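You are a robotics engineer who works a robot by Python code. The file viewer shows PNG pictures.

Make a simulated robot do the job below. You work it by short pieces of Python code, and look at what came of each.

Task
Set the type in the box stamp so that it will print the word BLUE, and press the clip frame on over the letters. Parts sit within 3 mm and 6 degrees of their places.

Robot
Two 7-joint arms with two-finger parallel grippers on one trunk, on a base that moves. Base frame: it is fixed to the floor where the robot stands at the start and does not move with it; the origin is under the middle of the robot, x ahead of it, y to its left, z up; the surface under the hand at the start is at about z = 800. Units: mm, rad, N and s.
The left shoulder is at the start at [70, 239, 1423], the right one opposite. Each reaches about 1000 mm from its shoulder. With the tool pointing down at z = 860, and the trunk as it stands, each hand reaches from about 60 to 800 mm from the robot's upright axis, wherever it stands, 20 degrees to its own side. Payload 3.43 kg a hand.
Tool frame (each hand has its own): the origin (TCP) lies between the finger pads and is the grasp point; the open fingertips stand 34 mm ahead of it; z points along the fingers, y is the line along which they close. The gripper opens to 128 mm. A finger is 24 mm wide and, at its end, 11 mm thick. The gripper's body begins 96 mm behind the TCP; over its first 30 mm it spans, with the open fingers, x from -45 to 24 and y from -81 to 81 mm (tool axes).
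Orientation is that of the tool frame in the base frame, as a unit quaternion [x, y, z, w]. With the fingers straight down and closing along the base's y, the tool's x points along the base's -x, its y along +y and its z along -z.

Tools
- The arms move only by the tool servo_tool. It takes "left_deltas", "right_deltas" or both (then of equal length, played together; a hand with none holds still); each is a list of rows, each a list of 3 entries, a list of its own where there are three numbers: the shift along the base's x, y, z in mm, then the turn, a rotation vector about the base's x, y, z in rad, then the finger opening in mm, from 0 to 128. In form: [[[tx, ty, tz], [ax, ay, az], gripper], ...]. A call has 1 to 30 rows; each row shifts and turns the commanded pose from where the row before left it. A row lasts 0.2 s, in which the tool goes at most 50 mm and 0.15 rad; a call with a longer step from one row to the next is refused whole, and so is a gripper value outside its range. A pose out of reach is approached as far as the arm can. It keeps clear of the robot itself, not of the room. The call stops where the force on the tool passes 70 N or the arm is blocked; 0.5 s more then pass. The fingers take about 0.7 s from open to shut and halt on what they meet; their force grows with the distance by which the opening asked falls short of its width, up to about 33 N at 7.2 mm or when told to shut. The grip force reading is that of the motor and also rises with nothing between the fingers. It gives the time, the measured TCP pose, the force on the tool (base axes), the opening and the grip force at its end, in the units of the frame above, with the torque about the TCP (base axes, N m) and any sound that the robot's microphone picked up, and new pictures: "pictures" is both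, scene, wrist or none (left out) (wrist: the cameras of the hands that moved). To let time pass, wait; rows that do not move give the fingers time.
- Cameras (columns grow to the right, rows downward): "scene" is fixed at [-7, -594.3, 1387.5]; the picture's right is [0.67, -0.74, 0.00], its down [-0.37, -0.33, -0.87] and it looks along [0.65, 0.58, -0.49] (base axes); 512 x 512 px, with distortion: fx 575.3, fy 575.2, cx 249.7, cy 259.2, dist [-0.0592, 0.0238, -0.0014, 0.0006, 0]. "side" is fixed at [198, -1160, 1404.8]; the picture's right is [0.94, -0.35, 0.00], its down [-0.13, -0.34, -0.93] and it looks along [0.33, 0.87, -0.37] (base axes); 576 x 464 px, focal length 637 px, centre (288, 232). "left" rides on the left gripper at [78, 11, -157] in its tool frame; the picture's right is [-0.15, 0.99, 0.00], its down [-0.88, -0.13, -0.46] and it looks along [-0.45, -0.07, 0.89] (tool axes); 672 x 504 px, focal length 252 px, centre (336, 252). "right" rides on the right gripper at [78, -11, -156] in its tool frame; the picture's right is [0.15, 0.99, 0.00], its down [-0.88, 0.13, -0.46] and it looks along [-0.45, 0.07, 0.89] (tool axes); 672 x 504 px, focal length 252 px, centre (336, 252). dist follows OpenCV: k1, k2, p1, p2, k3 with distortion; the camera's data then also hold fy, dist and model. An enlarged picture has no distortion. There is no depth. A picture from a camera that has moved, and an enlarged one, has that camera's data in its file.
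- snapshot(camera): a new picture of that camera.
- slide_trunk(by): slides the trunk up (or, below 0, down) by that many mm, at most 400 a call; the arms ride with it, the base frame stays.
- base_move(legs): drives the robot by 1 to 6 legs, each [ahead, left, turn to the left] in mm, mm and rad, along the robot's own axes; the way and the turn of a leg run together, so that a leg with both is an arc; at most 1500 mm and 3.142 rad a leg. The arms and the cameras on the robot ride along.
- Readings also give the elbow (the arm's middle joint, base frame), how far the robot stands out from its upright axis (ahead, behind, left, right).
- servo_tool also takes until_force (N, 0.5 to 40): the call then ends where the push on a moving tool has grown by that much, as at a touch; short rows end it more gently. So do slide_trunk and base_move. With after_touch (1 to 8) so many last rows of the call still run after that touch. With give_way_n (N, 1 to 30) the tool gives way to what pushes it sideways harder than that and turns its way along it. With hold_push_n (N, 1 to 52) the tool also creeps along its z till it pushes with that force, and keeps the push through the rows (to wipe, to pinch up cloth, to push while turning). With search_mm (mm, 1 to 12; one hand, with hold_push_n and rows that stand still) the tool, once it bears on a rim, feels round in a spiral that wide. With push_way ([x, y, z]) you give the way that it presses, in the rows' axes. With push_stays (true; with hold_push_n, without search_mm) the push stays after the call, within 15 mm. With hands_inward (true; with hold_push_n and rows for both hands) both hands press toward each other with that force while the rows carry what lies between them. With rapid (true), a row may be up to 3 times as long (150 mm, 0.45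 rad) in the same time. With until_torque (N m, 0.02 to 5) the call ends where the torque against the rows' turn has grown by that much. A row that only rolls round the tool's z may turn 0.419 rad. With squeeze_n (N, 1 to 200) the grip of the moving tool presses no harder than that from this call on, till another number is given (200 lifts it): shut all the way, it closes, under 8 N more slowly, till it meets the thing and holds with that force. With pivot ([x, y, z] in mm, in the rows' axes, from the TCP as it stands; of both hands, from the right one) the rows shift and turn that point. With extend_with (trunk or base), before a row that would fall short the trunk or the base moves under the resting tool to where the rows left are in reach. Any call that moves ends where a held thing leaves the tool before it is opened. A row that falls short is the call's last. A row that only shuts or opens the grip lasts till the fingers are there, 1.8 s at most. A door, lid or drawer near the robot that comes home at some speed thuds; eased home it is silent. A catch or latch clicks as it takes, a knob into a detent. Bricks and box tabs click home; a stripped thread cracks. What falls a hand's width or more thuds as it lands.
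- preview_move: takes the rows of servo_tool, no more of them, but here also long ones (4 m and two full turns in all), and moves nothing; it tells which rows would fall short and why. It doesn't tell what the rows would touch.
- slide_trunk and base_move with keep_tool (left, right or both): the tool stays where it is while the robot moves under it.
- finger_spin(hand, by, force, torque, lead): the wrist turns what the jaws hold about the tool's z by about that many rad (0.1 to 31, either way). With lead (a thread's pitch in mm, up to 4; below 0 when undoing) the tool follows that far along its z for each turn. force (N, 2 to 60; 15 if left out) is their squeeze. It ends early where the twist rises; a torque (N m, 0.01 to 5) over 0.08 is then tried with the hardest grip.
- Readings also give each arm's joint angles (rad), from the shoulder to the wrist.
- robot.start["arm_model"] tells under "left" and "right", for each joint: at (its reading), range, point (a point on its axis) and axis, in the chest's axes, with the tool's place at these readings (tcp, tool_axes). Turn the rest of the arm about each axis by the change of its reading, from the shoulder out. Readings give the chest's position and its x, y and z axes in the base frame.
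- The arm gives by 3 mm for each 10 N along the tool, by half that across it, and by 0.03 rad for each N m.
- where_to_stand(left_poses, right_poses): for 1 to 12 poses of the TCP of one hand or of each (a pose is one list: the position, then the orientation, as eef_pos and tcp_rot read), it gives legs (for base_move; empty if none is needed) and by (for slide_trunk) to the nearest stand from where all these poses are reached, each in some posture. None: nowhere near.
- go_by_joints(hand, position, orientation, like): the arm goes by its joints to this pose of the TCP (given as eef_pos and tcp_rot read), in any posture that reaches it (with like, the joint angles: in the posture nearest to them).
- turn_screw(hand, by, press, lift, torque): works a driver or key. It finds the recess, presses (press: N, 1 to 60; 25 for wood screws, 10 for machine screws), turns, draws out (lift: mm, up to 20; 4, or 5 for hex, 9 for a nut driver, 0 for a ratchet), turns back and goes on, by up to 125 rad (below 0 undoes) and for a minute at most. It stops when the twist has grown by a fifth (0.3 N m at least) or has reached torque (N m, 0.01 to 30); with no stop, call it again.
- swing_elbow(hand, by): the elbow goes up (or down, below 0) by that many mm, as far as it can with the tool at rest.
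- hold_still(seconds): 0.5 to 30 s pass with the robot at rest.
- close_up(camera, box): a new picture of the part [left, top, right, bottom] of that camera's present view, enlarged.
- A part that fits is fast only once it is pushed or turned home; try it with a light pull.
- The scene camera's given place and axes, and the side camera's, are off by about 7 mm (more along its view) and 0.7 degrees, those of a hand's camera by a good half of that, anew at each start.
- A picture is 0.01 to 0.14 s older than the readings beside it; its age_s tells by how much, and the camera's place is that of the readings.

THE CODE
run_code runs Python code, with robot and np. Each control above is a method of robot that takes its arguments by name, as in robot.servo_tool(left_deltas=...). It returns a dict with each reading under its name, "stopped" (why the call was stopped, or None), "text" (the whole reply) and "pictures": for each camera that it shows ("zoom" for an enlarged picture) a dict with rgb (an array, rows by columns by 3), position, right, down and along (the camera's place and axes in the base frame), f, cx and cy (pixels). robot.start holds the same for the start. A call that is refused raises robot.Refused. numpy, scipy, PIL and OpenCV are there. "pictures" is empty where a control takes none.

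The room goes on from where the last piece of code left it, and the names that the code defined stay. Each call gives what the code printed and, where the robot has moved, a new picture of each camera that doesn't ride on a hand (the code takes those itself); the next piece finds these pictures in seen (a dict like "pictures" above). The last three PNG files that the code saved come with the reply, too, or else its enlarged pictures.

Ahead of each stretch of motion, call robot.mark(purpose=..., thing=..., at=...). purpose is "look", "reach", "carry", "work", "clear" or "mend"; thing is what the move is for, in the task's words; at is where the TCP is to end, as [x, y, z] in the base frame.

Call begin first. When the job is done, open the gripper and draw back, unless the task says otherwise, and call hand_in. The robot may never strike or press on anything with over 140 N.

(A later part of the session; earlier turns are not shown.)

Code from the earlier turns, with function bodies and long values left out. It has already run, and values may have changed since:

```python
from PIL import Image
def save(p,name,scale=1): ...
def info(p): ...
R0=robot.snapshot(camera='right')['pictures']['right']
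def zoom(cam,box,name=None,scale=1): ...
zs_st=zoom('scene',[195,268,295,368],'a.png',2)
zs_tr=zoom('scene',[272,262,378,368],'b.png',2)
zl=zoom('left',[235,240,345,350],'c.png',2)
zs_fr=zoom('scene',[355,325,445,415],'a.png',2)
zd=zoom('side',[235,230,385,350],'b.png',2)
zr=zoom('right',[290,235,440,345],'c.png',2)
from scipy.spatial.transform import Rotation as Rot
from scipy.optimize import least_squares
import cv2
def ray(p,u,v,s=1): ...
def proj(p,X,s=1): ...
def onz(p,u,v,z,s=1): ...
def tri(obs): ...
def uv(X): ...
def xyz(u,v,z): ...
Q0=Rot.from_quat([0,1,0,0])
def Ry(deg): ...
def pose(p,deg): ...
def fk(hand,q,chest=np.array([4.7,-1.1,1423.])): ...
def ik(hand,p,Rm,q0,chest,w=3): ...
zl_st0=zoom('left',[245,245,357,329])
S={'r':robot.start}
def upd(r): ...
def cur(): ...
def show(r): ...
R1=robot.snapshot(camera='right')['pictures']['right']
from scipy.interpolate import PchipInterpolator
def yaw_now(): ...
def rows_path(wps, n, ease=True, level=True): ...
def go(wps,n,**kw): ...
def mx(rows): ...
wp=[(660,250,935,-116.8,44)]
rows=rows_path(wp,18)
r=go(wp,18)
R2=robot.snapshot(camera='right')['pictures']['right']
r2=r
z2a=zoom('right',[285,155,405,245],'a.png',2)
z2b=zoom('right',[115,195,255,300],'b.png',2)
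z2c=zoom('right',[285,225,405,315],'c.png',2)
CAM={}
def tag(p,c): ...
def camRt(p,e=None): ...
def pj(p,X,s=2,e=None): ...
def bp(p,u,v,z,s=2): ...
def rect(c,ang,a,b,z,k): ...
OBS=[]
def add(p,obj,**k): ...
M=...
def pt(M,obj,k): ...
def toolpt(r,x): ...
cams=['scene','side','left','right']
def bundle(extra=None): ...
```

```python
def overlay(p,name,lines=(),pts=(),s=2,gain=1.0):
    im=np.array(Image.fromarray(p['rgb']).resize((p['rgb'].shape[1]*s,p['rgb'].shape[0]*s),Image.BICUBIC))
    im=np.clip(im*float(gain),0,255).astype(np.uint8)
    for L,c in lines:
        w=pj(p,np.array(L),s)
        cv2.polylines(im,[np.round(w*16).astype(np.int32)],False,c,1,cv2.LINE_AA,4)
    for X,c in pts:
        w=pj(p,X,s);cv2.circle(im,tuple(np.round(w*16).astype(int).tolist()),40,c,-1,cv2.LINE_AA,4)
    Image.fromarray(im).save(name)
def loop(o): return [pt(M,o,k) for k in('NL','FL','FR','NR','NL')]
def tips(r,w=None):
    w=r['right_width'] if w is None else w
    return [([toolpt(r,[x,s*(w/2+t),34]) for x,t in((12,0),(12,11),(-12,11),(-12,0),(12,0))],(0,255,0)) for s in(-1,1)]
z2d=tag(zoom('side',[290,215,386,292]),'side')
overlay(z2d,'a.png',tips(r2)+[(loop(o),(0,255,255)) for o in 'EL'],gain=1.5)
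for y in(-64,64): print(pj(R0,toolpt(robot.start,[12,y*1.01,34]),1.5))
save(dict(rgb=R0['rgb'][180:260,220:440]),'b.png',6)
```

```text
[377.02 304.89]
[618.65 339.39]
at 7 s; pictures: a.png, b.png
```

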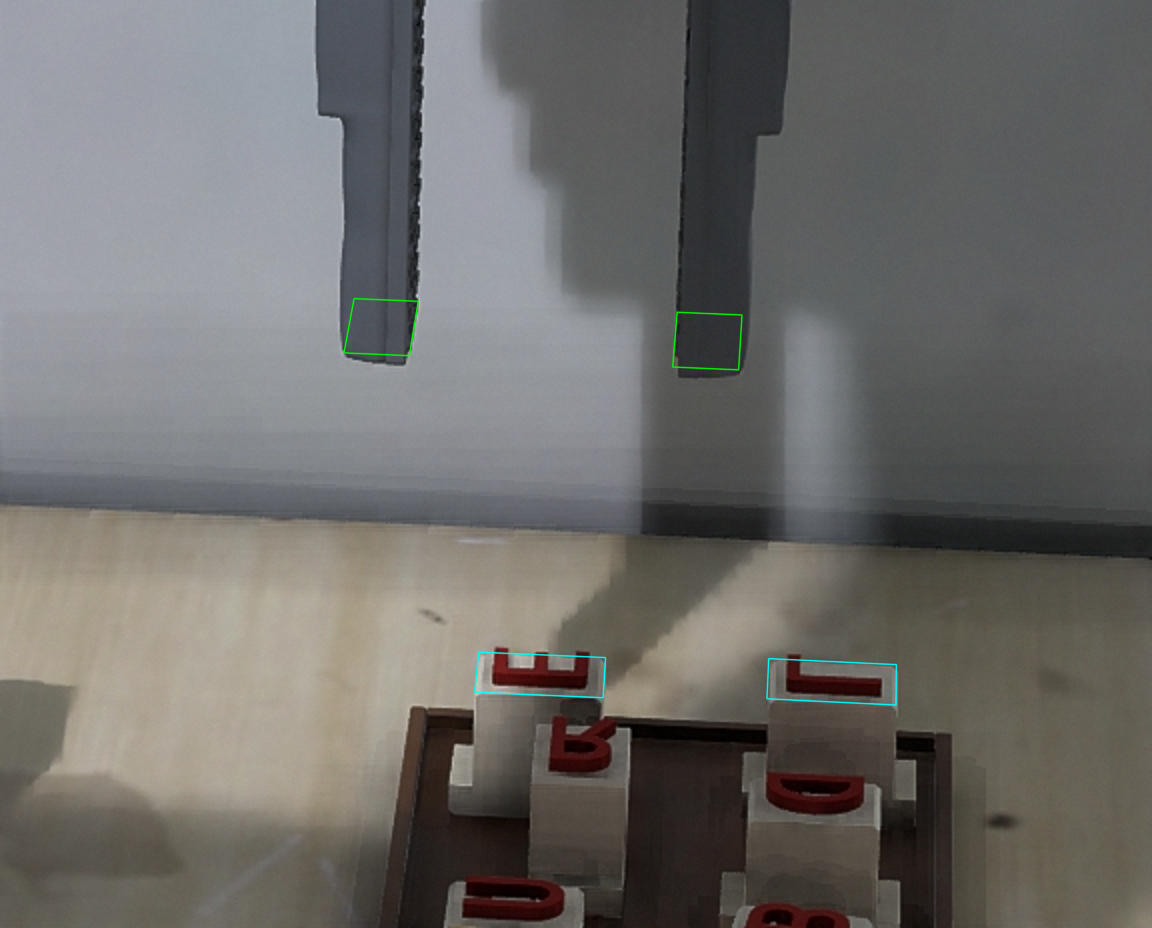

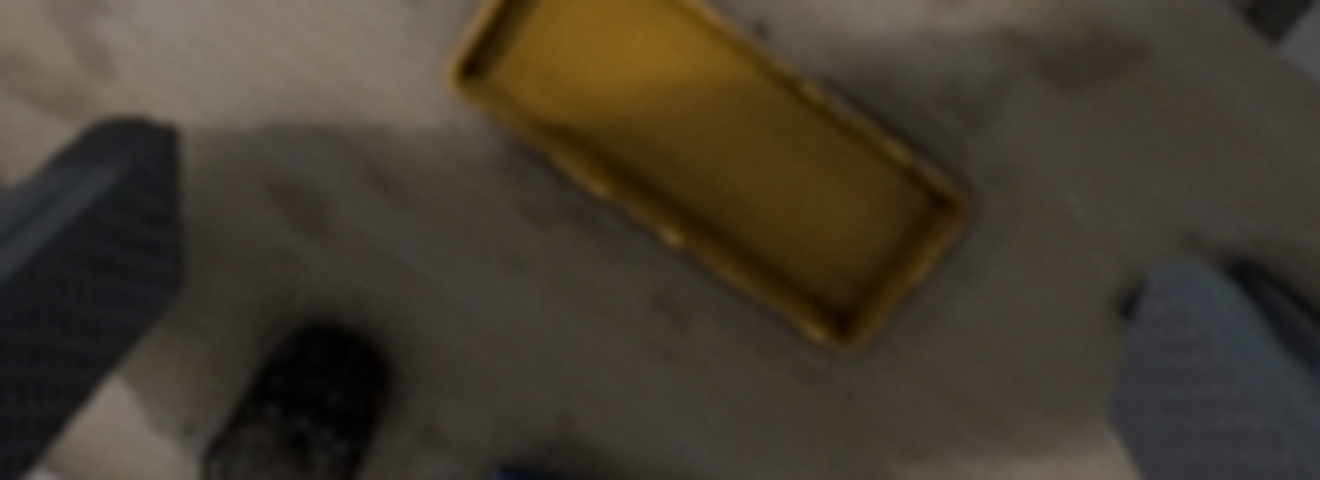

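```python
def addX(p,X,w): OBS.append((p,'X',tuple(X),np.array(w,float)))
addX(z2d,toolpt(r2,[-12,-22.7,34]),(405,365));addX(z2d,toolpt(r2,[-12,22.7,34]),(678,377))
addX(z2a,toolpt(r2,[12,-22.7,34]),(213,598));addX(z2a,toolpt(r2,[12,22.7,34]),(852,690))
addX(R0,toolpt(robot.start,[12,-64.6,34]),(499,403));addX(R0,toolpt(robot.start,[12,64.6,34]),(823.7,448.3))
add(z2d,'E',NR=(474,695),FR=(604,699));add(z2d,'L',NR=(768,702),FR=(897,706))
bundle()
def solve_z(p,X,w):
    s=least_squares(lambda z:pj(p,[X[0],X[1],z[0]])-np.array(w),[X[2]]);return s.x[0],s.fun
# foot corners of E and U
print('E foot',uv(tri([(z2a,409,277,2)])[0]) if False else '')
def tri2(obs):
    s=least_squares(lambda X:np.concatenate([pj(p,X)-np.array(w) for p,w in obs]),xyz(650,200,820));return uv(s.x),s.fun
print('U foot top NR',tri2([(z2c,(298,422)),(zs_tr,(374,594))]))
print('U foot top NL',tri2([(z2c,(314,296)),(zs_tr,(333,545)),(zr,(958,455))]))
print('U foot bot NL',tri2([(z2c,(318,278)),(zs_tr,(334,565))]))
print('U foot top FR',tri2([(z2c,(562,457)),(zs_tr,(524,556))]))
print('R top',[uv(bp(z2a,*w,M['bz'])) for w in((521,615),(693,638),(657,851),(496,829))])
print('table',tri2([(zs_fr,(702,799)),(zr,(119,211))]))
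```

```text
scene [ 3.98  0.12 10.24 -0.14 -0.19  9.07]
side [ 0.67  0.38  8.06 -7.72 -6.29 -2.14]
left [ 1.12 -1.23 -2.09  1.94  0.13  1.17]
right [ 5.37  3.53 -0.4   0.8  -0.69 -1.17]
su=523.87(0.5) sv=197.77(0.4) sa=-0.14(0.2) sz=887.81(0.5) soA=37.57(0.3) soB=91.72(0.5) siA=31.08(0.3) siB=65.22(0.4) tu=683.62(0.2) tv=196.92(0.3) ta=-0.09(0.1) tz=810.30(0.6) tA=95.18(0.5) tB=190.25(0.6) bA=22.09(0.2) bB=16.24(0.2) bz=831.82(0.5) Eu=659.86(0.2) Ev=263.55(0.3) Ea=0.69(0.7) Lu=710.10(0.3) Lv=266.34(0.2) La=0.05(0.7) Uu=659.75(0.2) Uv=175.31(0.3) Ua=0.21(0.7) Bu=706.00(0.3) Bv=171.35(0.4) Ba=-5.16(1.1) fu=721.54(0.7) fv=19.29(0.6) fa=18.47(0.3) fz=811.15(1.1) fA=44.08(0.5) fB=97.34(0.5)
big side si NR [ 5.21 -0.07]
big scene tr NR [ 1.27 -5.12]
big right tr NR [5.51 4.97]
E foot 
U foot top NR (array([644.79, 167.31, 814.05]), array([ 0.82,  0.49, -1.45,  0.24]))
U foot top NL (array([644.85, 183.35, 813.79]), array([ 0.32,  0.31, -1.14,  0.61, -0.25,  1.03]))
U foot bot NL (array([645.04, 183.37, 809.47]), array([ 1.22,  0.73, -2.23,  0.33]))
U foot top FR (array([674.69, 167.35, 814.23]), array([-0.72, -0.44,  1.27, -0.33]))
R top [array([659.63, 245.07, 831.82]), array([676.17, 245.21, 831.82]), array([676.26, 223.08, 831.82]), array([660.19, 223.07, 831.82])]
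table (array([716.97, -33.29, 800.56]), array([ 0.27, -0.11,  0.45, -0.38]))
at 7 s; pictures: none, as the robot has not moved
```

```python
Y0=-116.8
robot.mark(purpose='reach',thing='letter E',at=xyz(M['Eu'],M['Ev'],851.5).tolist())
r=go([(M['Eu'],M['Ev']-1,895,Y0+0.5,38),(M['Eu'],M['Ev'],874,Y0+0.5,36)],6)
r=go([(M['Eu'],M['Ev'],851.5,Y0+0.5,36)],5,until_force=6)
z3=tag(zoom('right',[280,185,392,269]),'right');r3=r
overlay(z3,'a.png',tips(r)+[(loop(o),(0,255,255)) for o in 'EL'],gain=1.4)
z3d=tag(zoom('side',[290,240,386,317]),'side')
overlay(z3d,'b.png',tips(r)+[(loop(o),(0,255,255)) for o in 'EL'],gain=1.5)
```

```text
t 8.8 stopped None uv [660.09 262.18 874.2 ] ypr [-116.4    -0.33   -0.34] F(uvz) [ 0.36 -0.04  0.7 ] M [-0.02 -0.03  0.  ] w 35.7 gf 0.2
t 10.3 stopped None uv [659.5  264.01 853.2 ] ypr [-116.4     0.17    0.38] F(uvz) [ 0.05 -0.31 -0.3 ] M [0.01 0.   0.02] w 35.7 gf 0.0
at 10 s; pictures: scene, side, a.png, b.png
```

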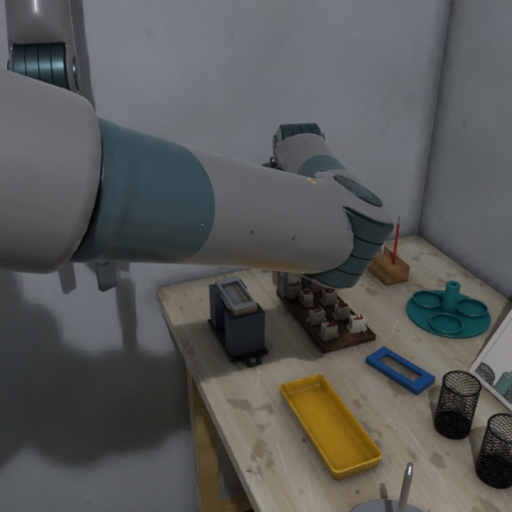

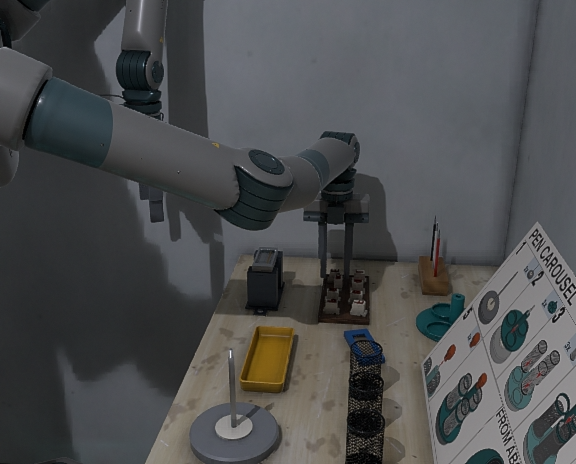

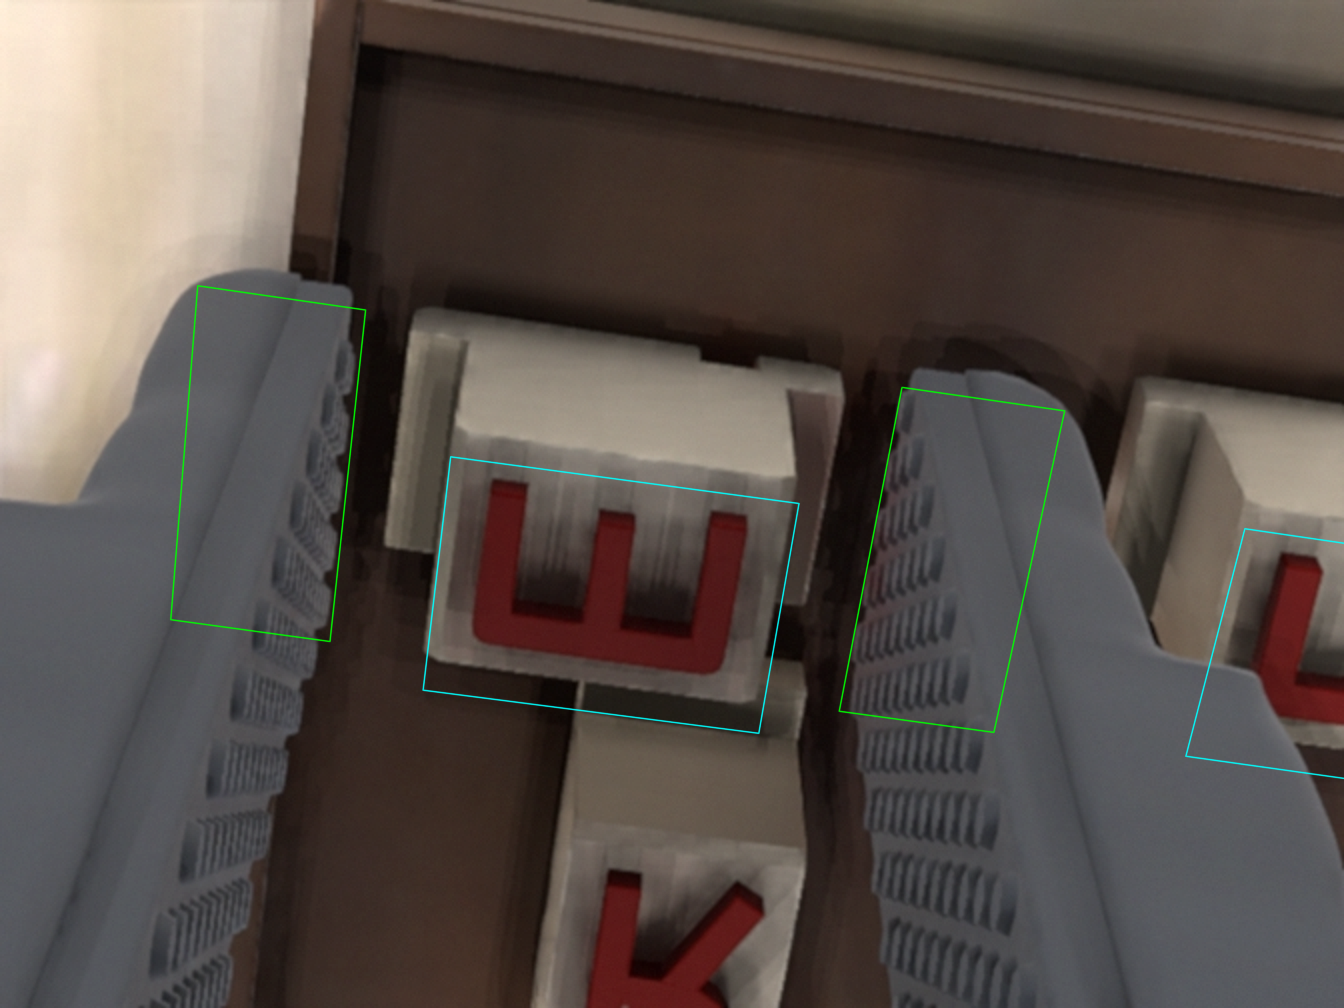

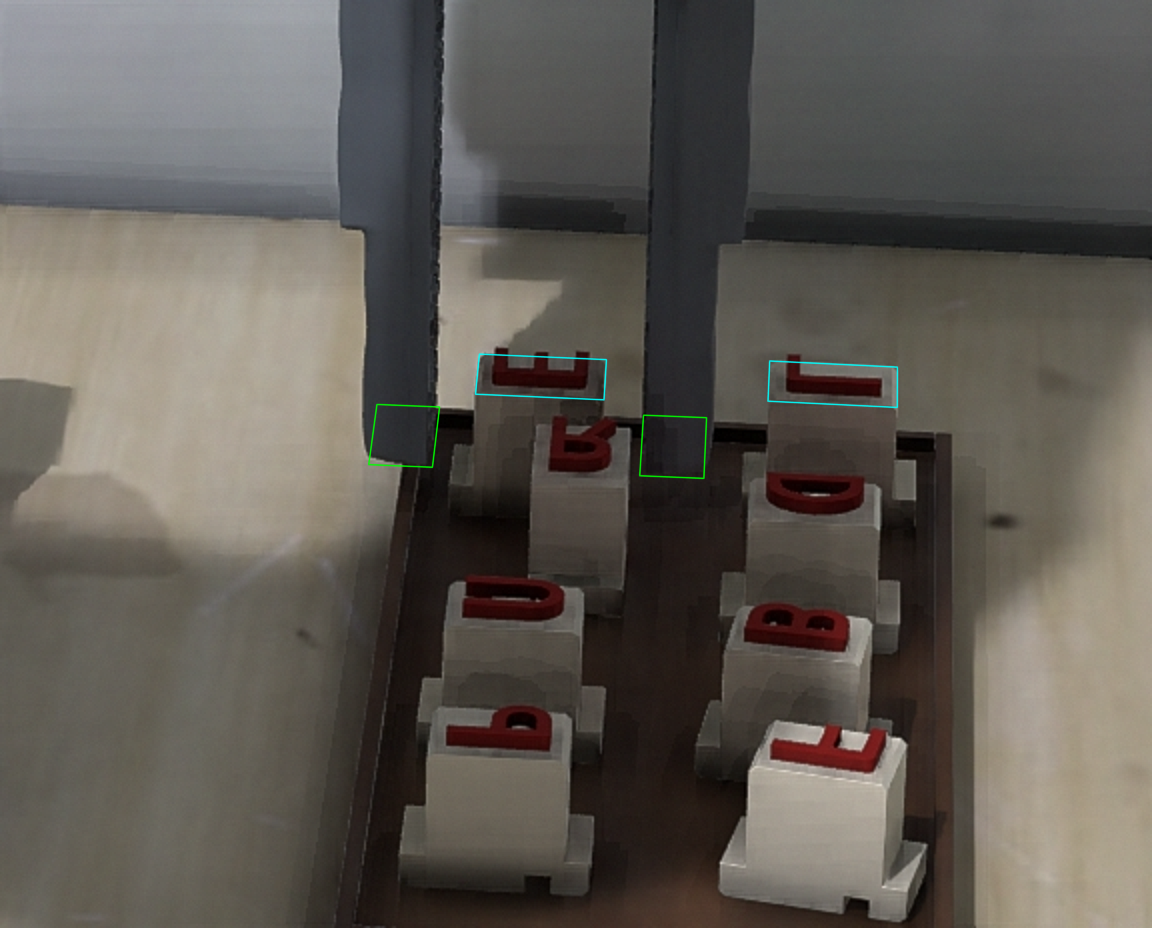

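```python
rr=robot.close_up(camera='right',box=[280,185,392,269]);print(rr.keys());print(rr['text'])
print(info(rr['pictures']['zoom']));print(info(z3))
def rel(p,r):
    Rq=Rot.from_quat(r['right_tcp_rot']).as_matrix();Rm,t=camRt(p,np.zeros(6))
    return Rq.T@(t-np.array(r['right_eef_pos'])),(Rq.T@Rm)
np.set_printoptions(precision=4)
for p,q in((R0,robot.start),(R2,r2),(z2a,r2),(z3,r3)):
    a,b=rel(p,q);print(a,b.ravel())
print(r3['text'])
np.set_printoptions(precision=2)
```

```text
dict_keys(['stopped', 'text', '6.00 times; it has an f, cx and cy of its own', 'pictures'])
6.00 times; it has an f, cx and cy of its own
{'position': [730.0, 13.6, 1008.4], 'right': [0.9515, -0.3075, 0.0065], 'down': [-0.2767, -0.8467, 0.4544], 'along': [-0.1343, -0.4342, -0.8908], 'f': 1511.8, 'cx': 336.0, 'cy': 402.0, 'age_s': 0.044}
{'position': [730.0, 13.6, 1008.4], 'right': [0.9515, -0.3075, 0.0065], 'down': [-0.2767, -0.8467, 0.4544], 'along': [-0.1343, -0.4342, -0.8908], 'f': 1511.8, 'cx': 336.0, 'cy': 402.0, 'age_s': 0.044, 'cam': 'right'}
[  78.9266  -12.2867 -156.5104] [ 0.1459 -0.8789 -0.4541  0.9893  0.1311  0.0642  0.0031 -0.4586  0.8887]
[  76.822   -12.0833 -155.92  ] [ 0.1466 -0.8804 -0.4511  0.9892  0.1308  0.0662  0.0007 -0.4559  0.89  ]
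[  76.822   -12.0833 -155.92  ] [ 0.1466 -0.8804 -0.4511  0.9892  0.1308  0.0662  0.0007 -0.4559  0.89  ]
[  77.826   -12.4919 -155.0532] [ 0.1477 -0.8801 -0.4513  0.989   0.1316  0.067   0.0005 -0.4562  0.8899]
time: 10.3
left_eef_pos: [358.5, 55.9, 1004.5]
left_tcp_rot: [0.0, 1.0, 0.001, 0.0]
left_force: [-0.1, 0.2, -0.1]
left_moment: [0.0, -0.03, -0.02]
left_width: 128.1
left_gripper_force: 0.0
left_joint angles: [2.314, -0.127, -2.532, 2.424, 1.422, -0.363, 2.246]
left_elbow: [399.0, 165.1, 1559.9]
right_eef_pos: [707.7, -61.7, 853.2]
right_tcp_rot: [0.85, 0.527, 0.003, 0.002]
right_force: [-0.1, -0.3, -0.3]
right_moment: [0.01, 0.0, 0.02]
right_width: 35.7
right_gripper_force: 0.0
right_joint angles: [1.108, 0.201, -1.248, 1.114, -2.079, 1.552, -0.267]
right_elbow: [456.5, -292.5, 1111.9]
right joints allow a turn about the tool's z of: [3.665, -2.793]
trunk travel left (down, up): [-773.0, 167.0]
robot x, y, heading: [1.0, 2.8, -0.002]
stands out: [775.0, 299.0, 306.0, 380.0]
chest position: [5.6, -0.0, 1292.9]
chest axes: [[1.0, 0.0, -0.0043], [0.0, 1.0, 0.0004], [0.0043, -0.0004, 1.0]]
at 10 s; pictures: 048_zoom.png
```

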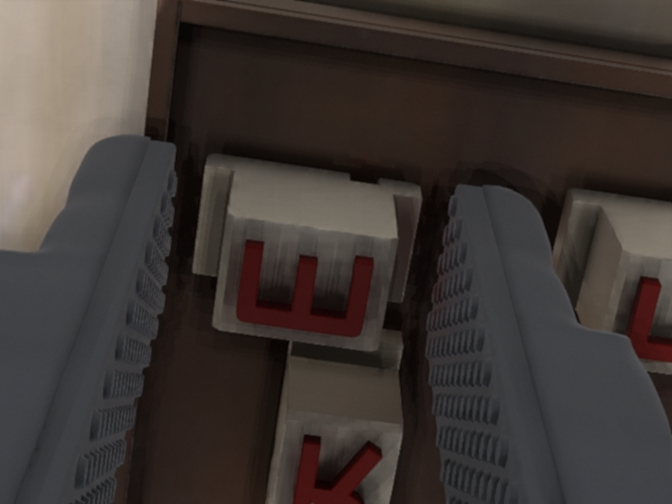

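```python
S['cmd']=np.array([659.8,263.7,852.6,Y0+0.45])
def rows_path(wps,n,ease=True):
    W=np.array([[*S['cmd'],S['open']]]+[list(w) for w in wps],float)
    seg=np.maximum(np.linalg.norm(np.diff(W[:,:3],axis=0),axis=1),np.abs(np.diff(W[:,3]))*np.pi/180*150)+1e-3
    s=np.r_[0,np.cumsum(seg)]/seg.sum()
    F=PchipInterpolator(s,W,axis=0)
    t=np.linspace(0,1,n+1)
    if ease and n>3:
        w=np.ones(n);k=min(3,n//3)
        for i in range(k): w[i]=w[-1-i]=(i+1)/(k+1)
        t=np.r_[0,np.cumsum(w)]/w.sum()
    X=F(t)
    return [[xyz(*(X[i+1]-X[i])[:3]).tolist(),[0,0,float(np.radians(X[i+1,3]-X[i,3]))],float(np.clip(X[i+1,4],0,128))] for i in range(n)]
def go(wps,n,ease=True,tail=0,**kw):
    rows=rows_path(wps,n,ease)+[[[0,0,0],[0,0,0],float(wps[-1][4])]]*tail
    r=upd(robot.servo_tool(right_deltas=rows,**kw));S['cmd']=np.array(wps[-1][:4],float);S['open']=wps[-1][4];show(r)
    ex=[l for l in r['text'].split('\n') if not l.startswith(('time','left_','right_','right joints','trunk','robot x','stands','chest'))]
    if ex: print(ex)
    return r
def grip(w,**kw):
    r=upd(robot.servo_tool(right_deltas=[[[0,0,0],[0,0,0],w]],**kw));S['open']=w;show(r);return r
r=grip(0,squeeze_n=22)
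z4=tag(zoom('right',[280,185,392,269]),'right');r4=r
save(z4,'a.png',2)
if 18<r['right_width']<24:
    robot.mark(purpose='carry',thing='letter E',at=xyz(M['su'],222,927).tolist())
    c=S['cmd'];ys=Y0+M['sa']
    r=go([(c[0],c[1],885,c[3],0),(630,254,935,c[3],0),(575,237,950,ys,0),(M['su'],221.5,937,ys,0)],12)
    z5=tag(zoom('right',[280,185,392,269]),'right');r5=r
    save(z5,'b.png',2)
    z5d=tag(zoom('side',[220,205,316,282]),'side');save(z5d,'c.png',2)
```

```text
t 11.6 stopped None uv [659.46 264.1  853.2 ] ypr [-116.4     0.19    0.12] F(uvz) [-0.04 -0.13 -0.8 ] M [-0.06 -0.01  0.02] w 21.0 gf 19.2
t 14.6 stopped None uv [523.59 221.24 936.5 ] ypr [-116.81    0.26    0.02] F(uvz) [-0.85  0.35 -0.2 ] M [0.01 0.   0.02] w 21.0 gf 19.1
at 15 s; pictures: scene, side, a.png, b.png, c.png
```

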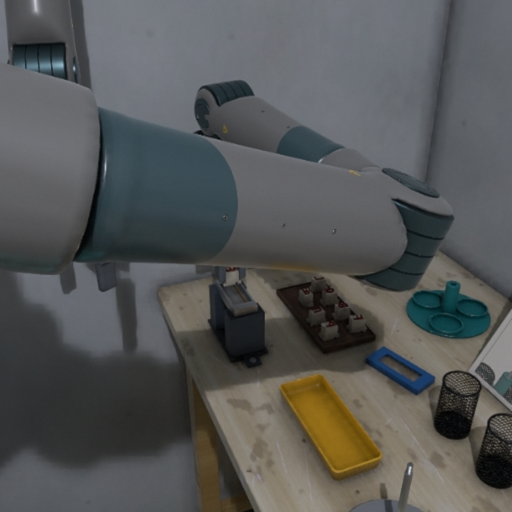

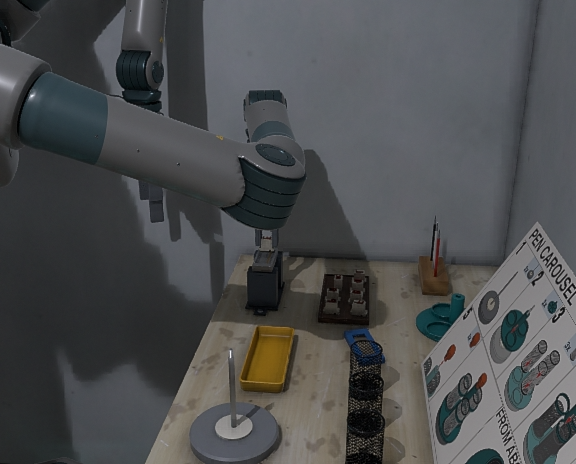

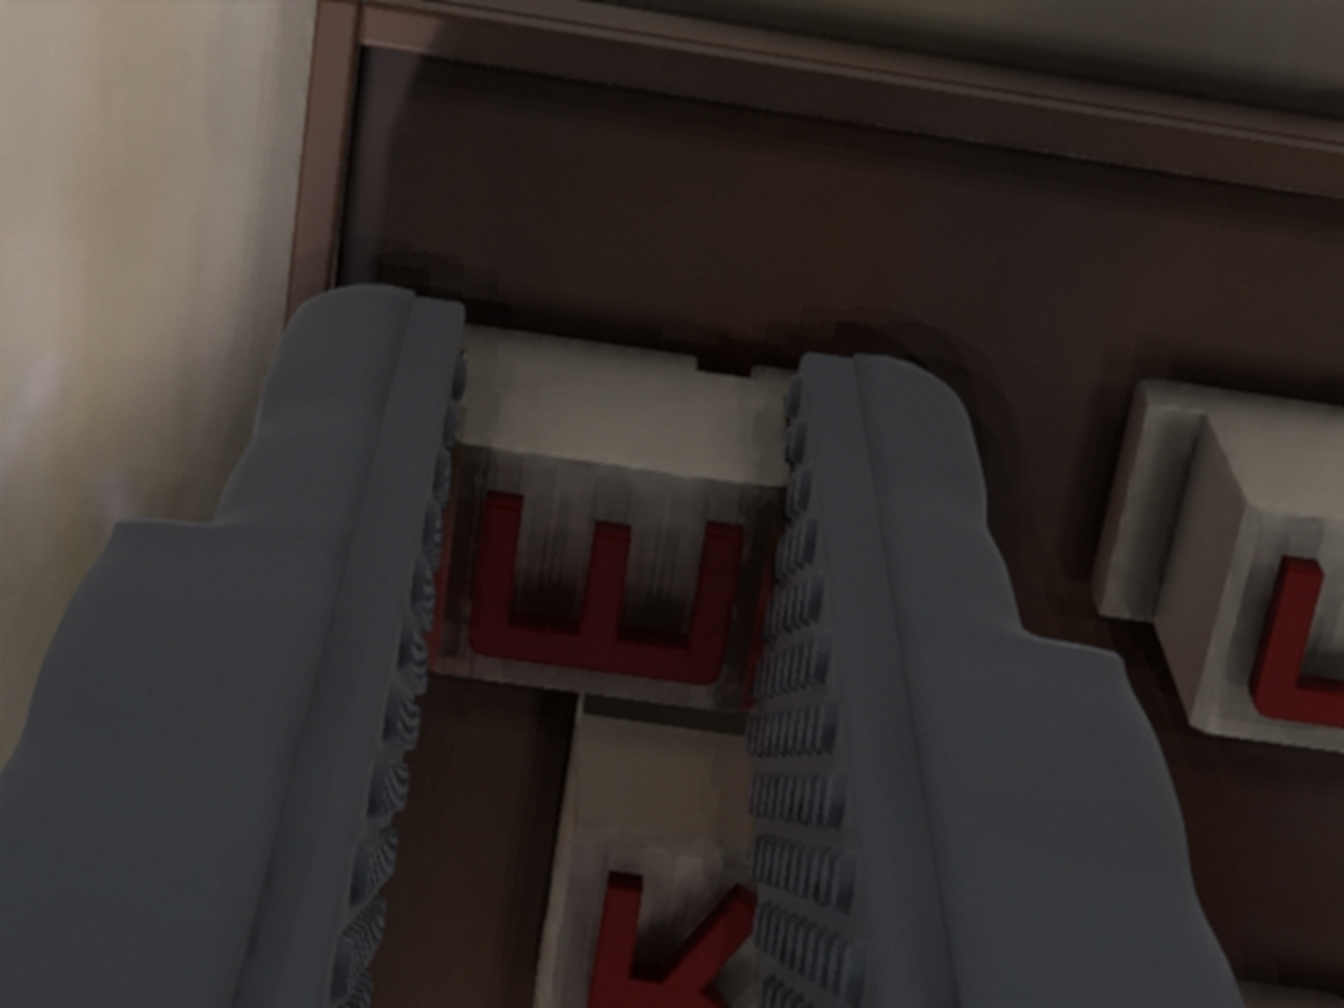

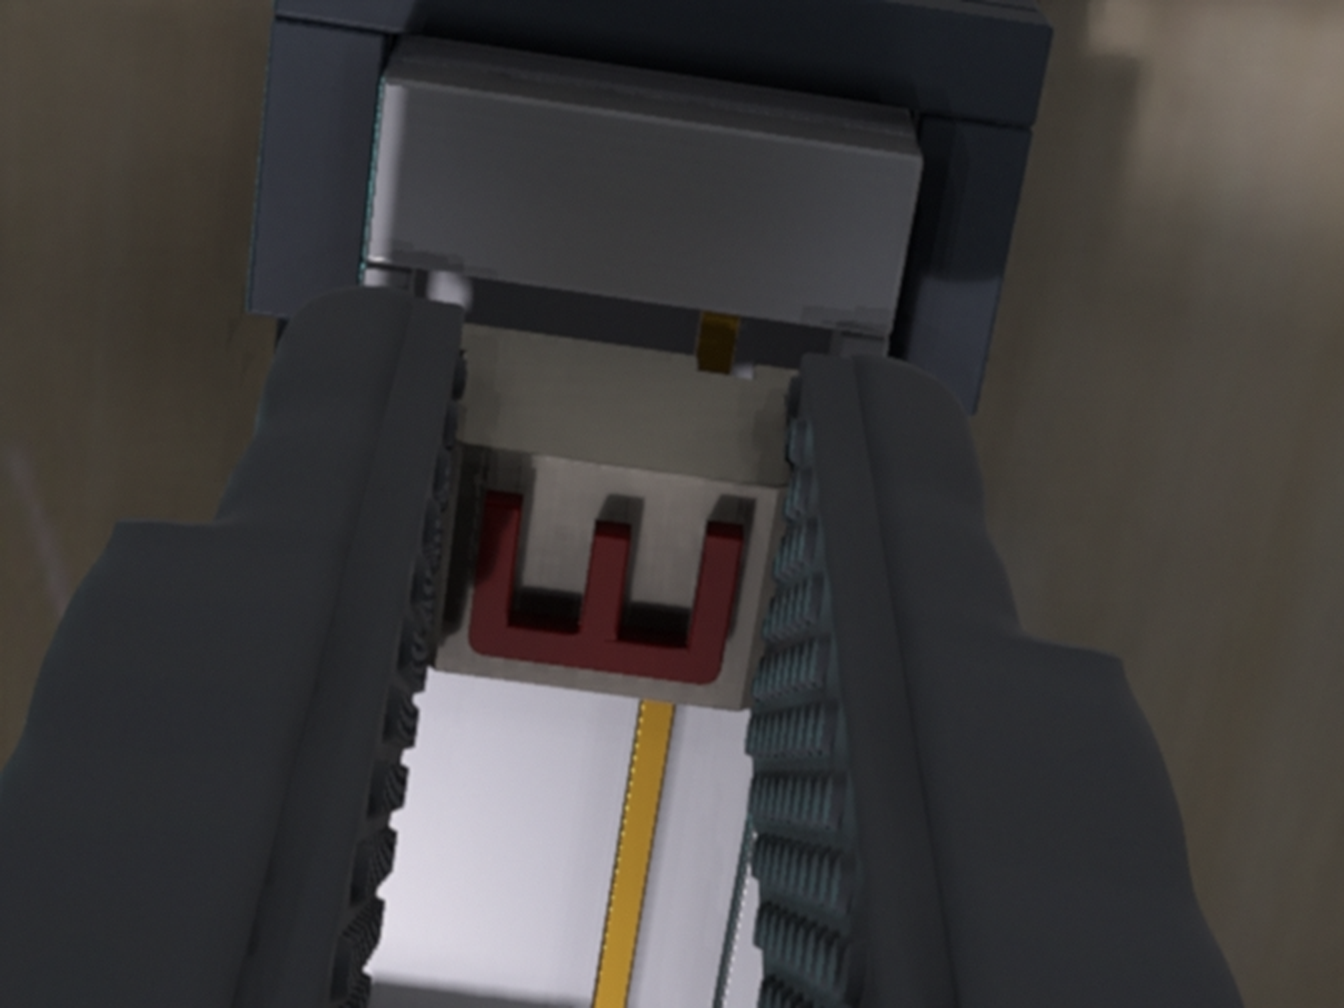

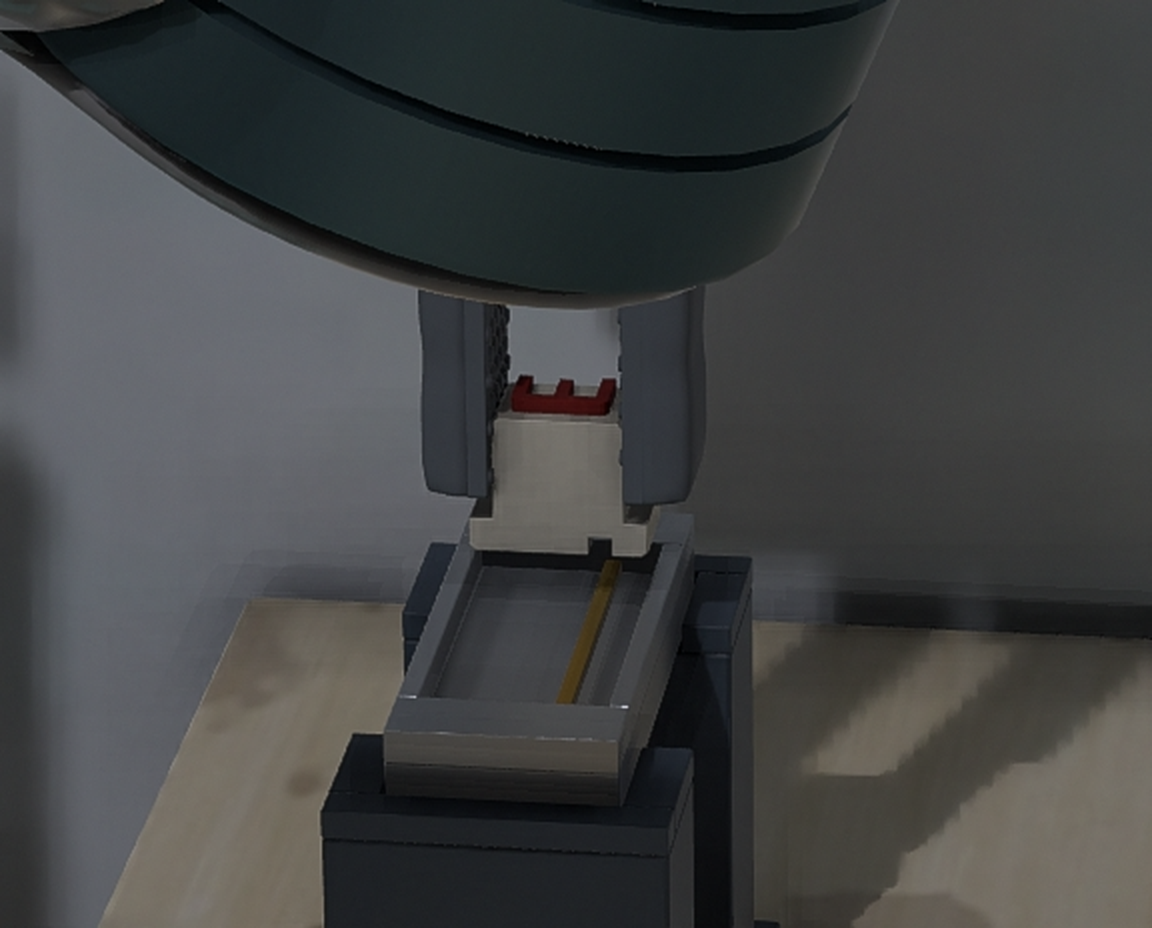

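```python
z5s=tag(zoom('scene',[192,245,277,330]),'scene');save(z5s,'a.png',2)
z5b=tag(zoom('right',[280,230,392,314]),'right');save(z5b,'b.png',2)
```

```text
at 15 s; pictures: a.png, b.png
```

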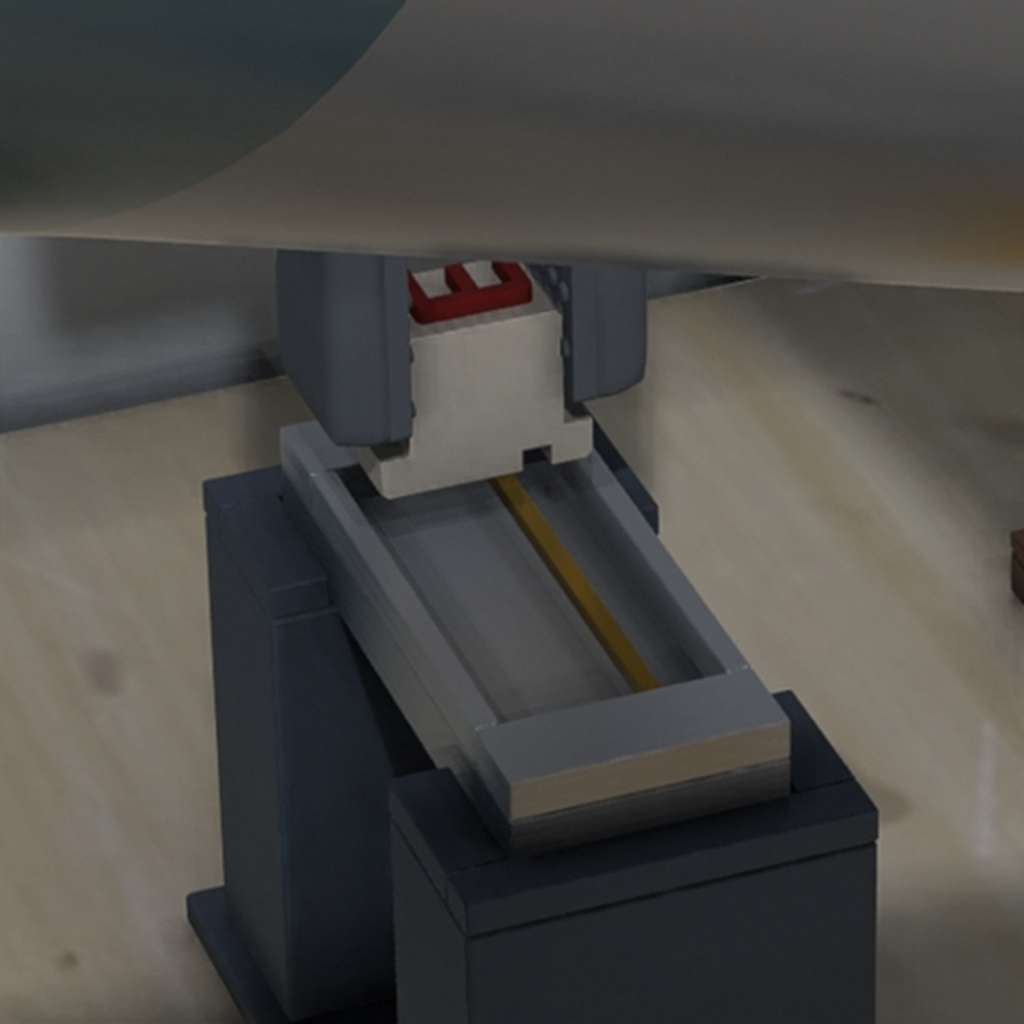

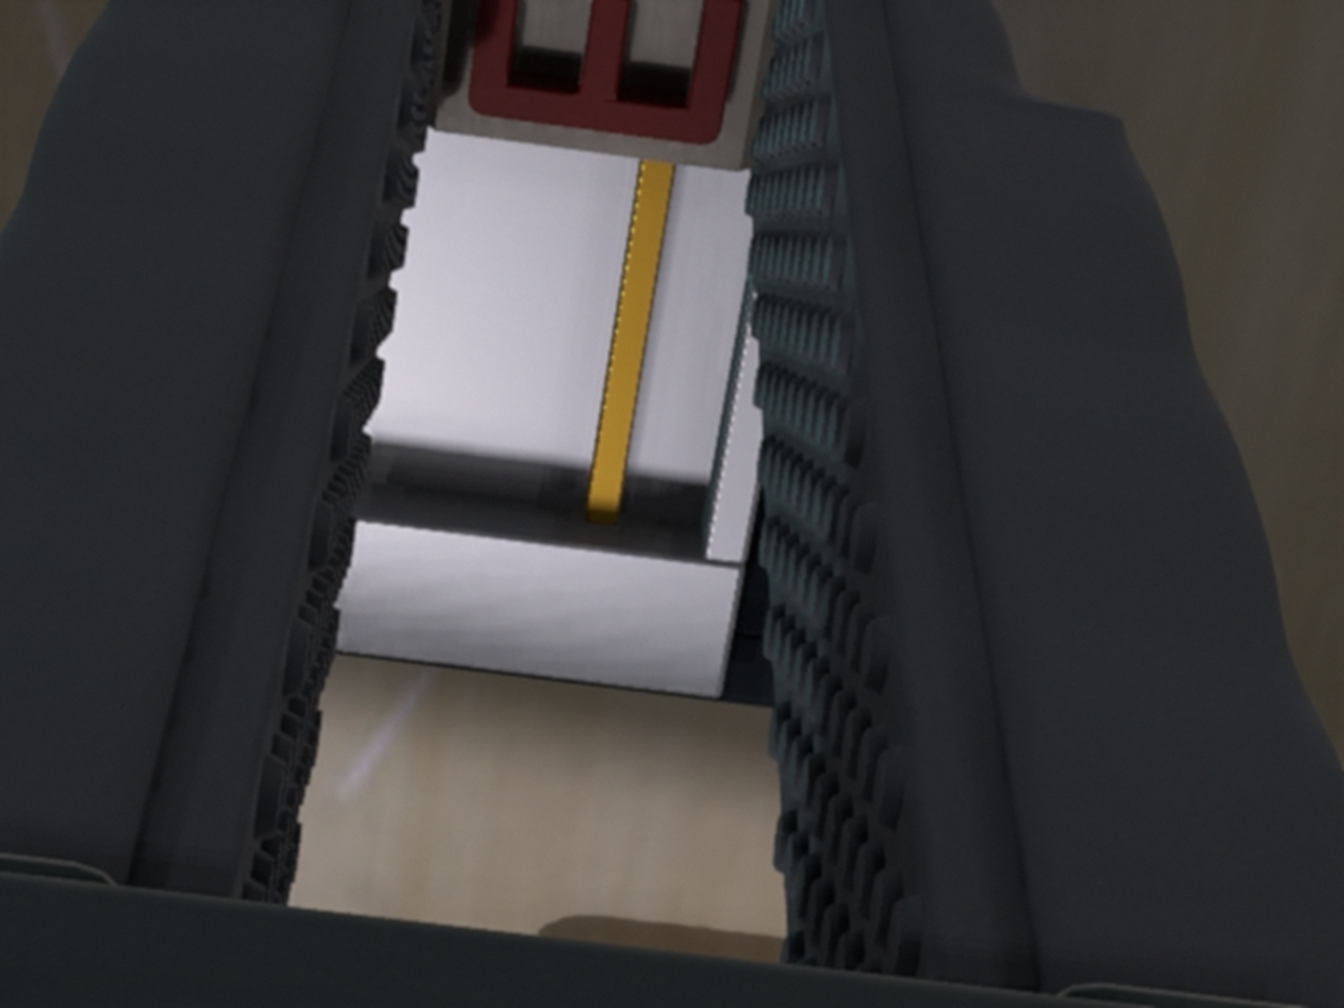

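```python
D=dict(soA=37.6,soB=91.8,siA=31.1,siB=65.2,bA=22.,bB=16.,fA=30.,h=23.,hf=5.)
def st(a,b,z):
    t=np.radians(M['sa']);return xyz(M['su']+a*np.cos(t)-b*np.sin(t),M['sv']+a*np.sin(t)+b*np.cos(t),M['sz']+z)
def sg(k): return {'N':-1,'F':1}[k[0]],{'R':-1,'L':1}[k[1]]
def feat(name,B,D):
    o,k=name.split('.');sa,sb=sg(k)
    if o in('so','si'): return st(sa*D[o+'A']/2,sb*D[o+'B']/2,0)
    blk,lev=o.split('_');b=B[blk]
    A,z={'bot':(D['fA'],0),'sh':(D['fA'],D['hf']),'top':(D['bA'],D['h'])}[lev]
    loc=Rot.from_euler('ZYX',b[3:6],degrees=True).apply([sa*A/2,sb*D['bB']/2,z])+b[:3]
    return st(*loc)
def fit(obs,B0,Bsig,free=(),verbose=True):
    # obs: (picture, feature or (feature,feature), pixel at 2x); B0: block poses in the bed frame (a,b,z of bottom, yaw, pitch, roll)
    names=list(B0);cs=sorted({p['cam'] for p,_,_ in obs});free=list(free)
    def un(x):
        B={n:x[6*i:6*i+6] for i,n in enumerate(names)};k=6*len(names)
        E={c:x[k+6*i:k+6*i+6] for i,c in enumerate(cs)};d=dict(D);d.update(zip(free,x[k+6*len(cs):]));return B,E,d
    def f(x):
        B,E,d=un(x);res=[]
        for p,n,w in obs:
            e=E[p['cam']];w=np.array(w,float)
            if isinstance(n,str): res.append((pj(p,feat(n,B,d),2,e)-w)/2)
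            else:
                a,b=pj(p,feat(n[0],B,d),2,e),pj(p,feat(n[1],B,d),2,e);t=(b-a)/np.linalg.norm(b-a)
                res.append(np.array([(t[0]*(w-a)[1]-t[1]*(w-a)[0])/2,0]))
        for c in cs: res.append((E[c]-CAM[c])/(np.array([1.5,1.5,1.5,4,4,4]) if c=='right' else np.array([2,2,3,2,2,2])))
        for n in names: res.append((B[n]-np.array(B0[n]))/np.array(Bsig[n] if isinstance(Bsig,dict) else Bsig))
        res.append(np.array([(d[k]-D[k])/.5 for k in free]))
        return np.concatenate(res)
    x0=np.r_[np.concatenate([np.array(B0[n],float) for n in names]),np.concatenate([CAM[c] for c in cs]),[D[k] for k in free]]
    s=least_squares(f,x0,loss='soft_l1');sd=np.sqrt(np.diag(np.linalg.inv(s.jac.T@s.jac)))
    B,E,d=un(s.x)
    if verbose:
        for i,n in enumerate(names): print(n,B[n],'+-',sd[6*i:6*i+6])
        print({c:E[c]-CAM[c] for c in cs},{k:round(float(d[k]),2) for k in free})
        for j,(p,n,w) in enumerate(obs):
            e=s.fun[2*j:2*j+2]*2
            if np.linalg.norm(e)>3: print('big',p['cam'],n,e)
    return B,E,d
def ob(p,*items): return [(p,n,w) for n,w in items]
obs=ob(z5,('so.NL',(384,79)),('so.FL',(921,155)),('si.NL',(412,269)),('si.FL',(835,326)),
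   (('E_bot.NL','E_bot.FL'),(470,324)),(('E_bot.NL','E_bot.FL'),(690,354)),(('E_bot.NL','E_bot.FL'),(790,370)),
   ('E_top.NL',(455,443)),('E_top.FL',(786,487)),('E_top.NR',(430,670)),('E_top.FR',(750,710)))
obs+=ob(z5b,('si.FR',(706,559)),('so.FR',(722,696)),(('si.NR','si.FR'),(357,519)),(('so.NR','so.FR'),(338,652)))
obs+=ob(z5d,('so.NR',(385,735)),('so.FR',(620,741)),('si.NR',(415,698)),('si.FR',(613,707)),('so.FL',(695,515)),
   ('E_bot.NR',(470,549)),('E_bot.FR',(648,556)),('E_top.NR',(495,417)),('E_top.FR',(622,421)),('E_sh.NR',(470,518)),('E_sh.FR',(649,524)))
obs+=ob(z5s,('so.NL',(280,427)),('so.NR',(512,783)),('so.FR',(790,720)),('si.NR',(498,723)),('si.FR',(724,672)),('si.NL',(335,471)),
   ('E_bot.NR',(384,499)),('E_bot.FR',(591,457)),('E_sh.NR',(381,460)),('E_sh.FR',(592,417)),('E_top.NR',(412,338)),('E_top.FR',(560,311)))
B,E,d=fit(obs,{'E':[0,23,5,0,0,0]},[3,3,3,2,1,2],free=['soA','soB','siA','siB','bA','bB','fA','h','hf'])
```

```text
E [ 0.22 23.22  5.35  0.22  0.2  -0.03] +- [0.15 0.16 0.22 0.28 0.33 0.4 ]
{'right': array([-0.83,  1.05, -0.45,  1.13, -3.24,  6.42]), 'scene': array([-0.24,  0.24, -0.57,  0.27,  0.32, -0.26]), 'side': array([-0.33,  0.07,  1.49,  0.04,  0.08,  0.88])} {'soA': 37.63, 'soB': 91.95, 'siA': 30.92, 'siB': 65.66, 'bA': 21.04, 'bB': 15.74, 'fA': 29.75, 'h': 23.68, 'hf': 5.82}
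big right si.FL [6.22 2.6 ]
big side so.NR [-0.26 -3.74]
big side si.NR [ 4.15 -0.08]
big side si.FR [-3.1  0.1]
big scene E_top.NR [-2.98  1.18]
at 15 s; pictures: none, as the robot has not moved
```

```python
D.update(siA=31.0,siB=65.5,soB=91.9,bA=21.3,bB=15.9,fA=29.9,h=23.8,hf=5.9)
def steps(ds,w=None,**kw):
    w=S['open'] if w is None else w
    rows=[[xyz(*d[:3]).tolist(),[0,0,float(np.radians(d[3])) if len(d)>3 else 0.],w] for d in ds]
    r=upd(robot.servo_tool(right_deltas=rows,**kw));S['open']=w
    for d in ds: S['cmd']=S['cmd']+np.r_[d[:3],d[3] if len(d)>3 else 0]
    show(r)
    ex=[l for l in r['text'].split('\n') if not l.startswith(('time','left_','right_','right joints','trunk','robot x','stands','chest'))]
    if ex: print(ex)
    return r
robot.mark(purpose='carry',thing='letter E',at=xyz(M['su'],222.7,925.5).tolist())
r=steps([(-0.2,0.3,-2.5,-0.2),(0,0,-2.5),(0,0,-2.3),(0,0.6,-1.3),(0,0.6,-1.2),(0,0,-1),(0,0,-1),(0,0,-0.8)],until_force=4)
def look(n=None):
    a=tag(zoom('right',[280,185,392,269]),'right');b=tag(zoom('side',[220,205,316,282]),'side');c=tag(zoom('scene',[192,245,277,330]),'scene')
    for p,nm in((a,'a.png'),(b,'b.png'),(c,'c.png')): save(dict(rgb=np.clip(p['rgb']*1.35,0,255).astype(np.uint8)),nm,2)
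    return a,b,c
z6,z6d,z6s=look()
```

```text
t 16.4 stopped None uv [522.69 221.24 925.7 ] ypr [-116.66    0.2     0.12] F(uvz) [-1.29 -0.54  3.3 ] M [-0.04 -0.    0.  ] w 21.0 gf 19.2
at 16 s; pictures: scene, side, a.png, b.png, c.png
```

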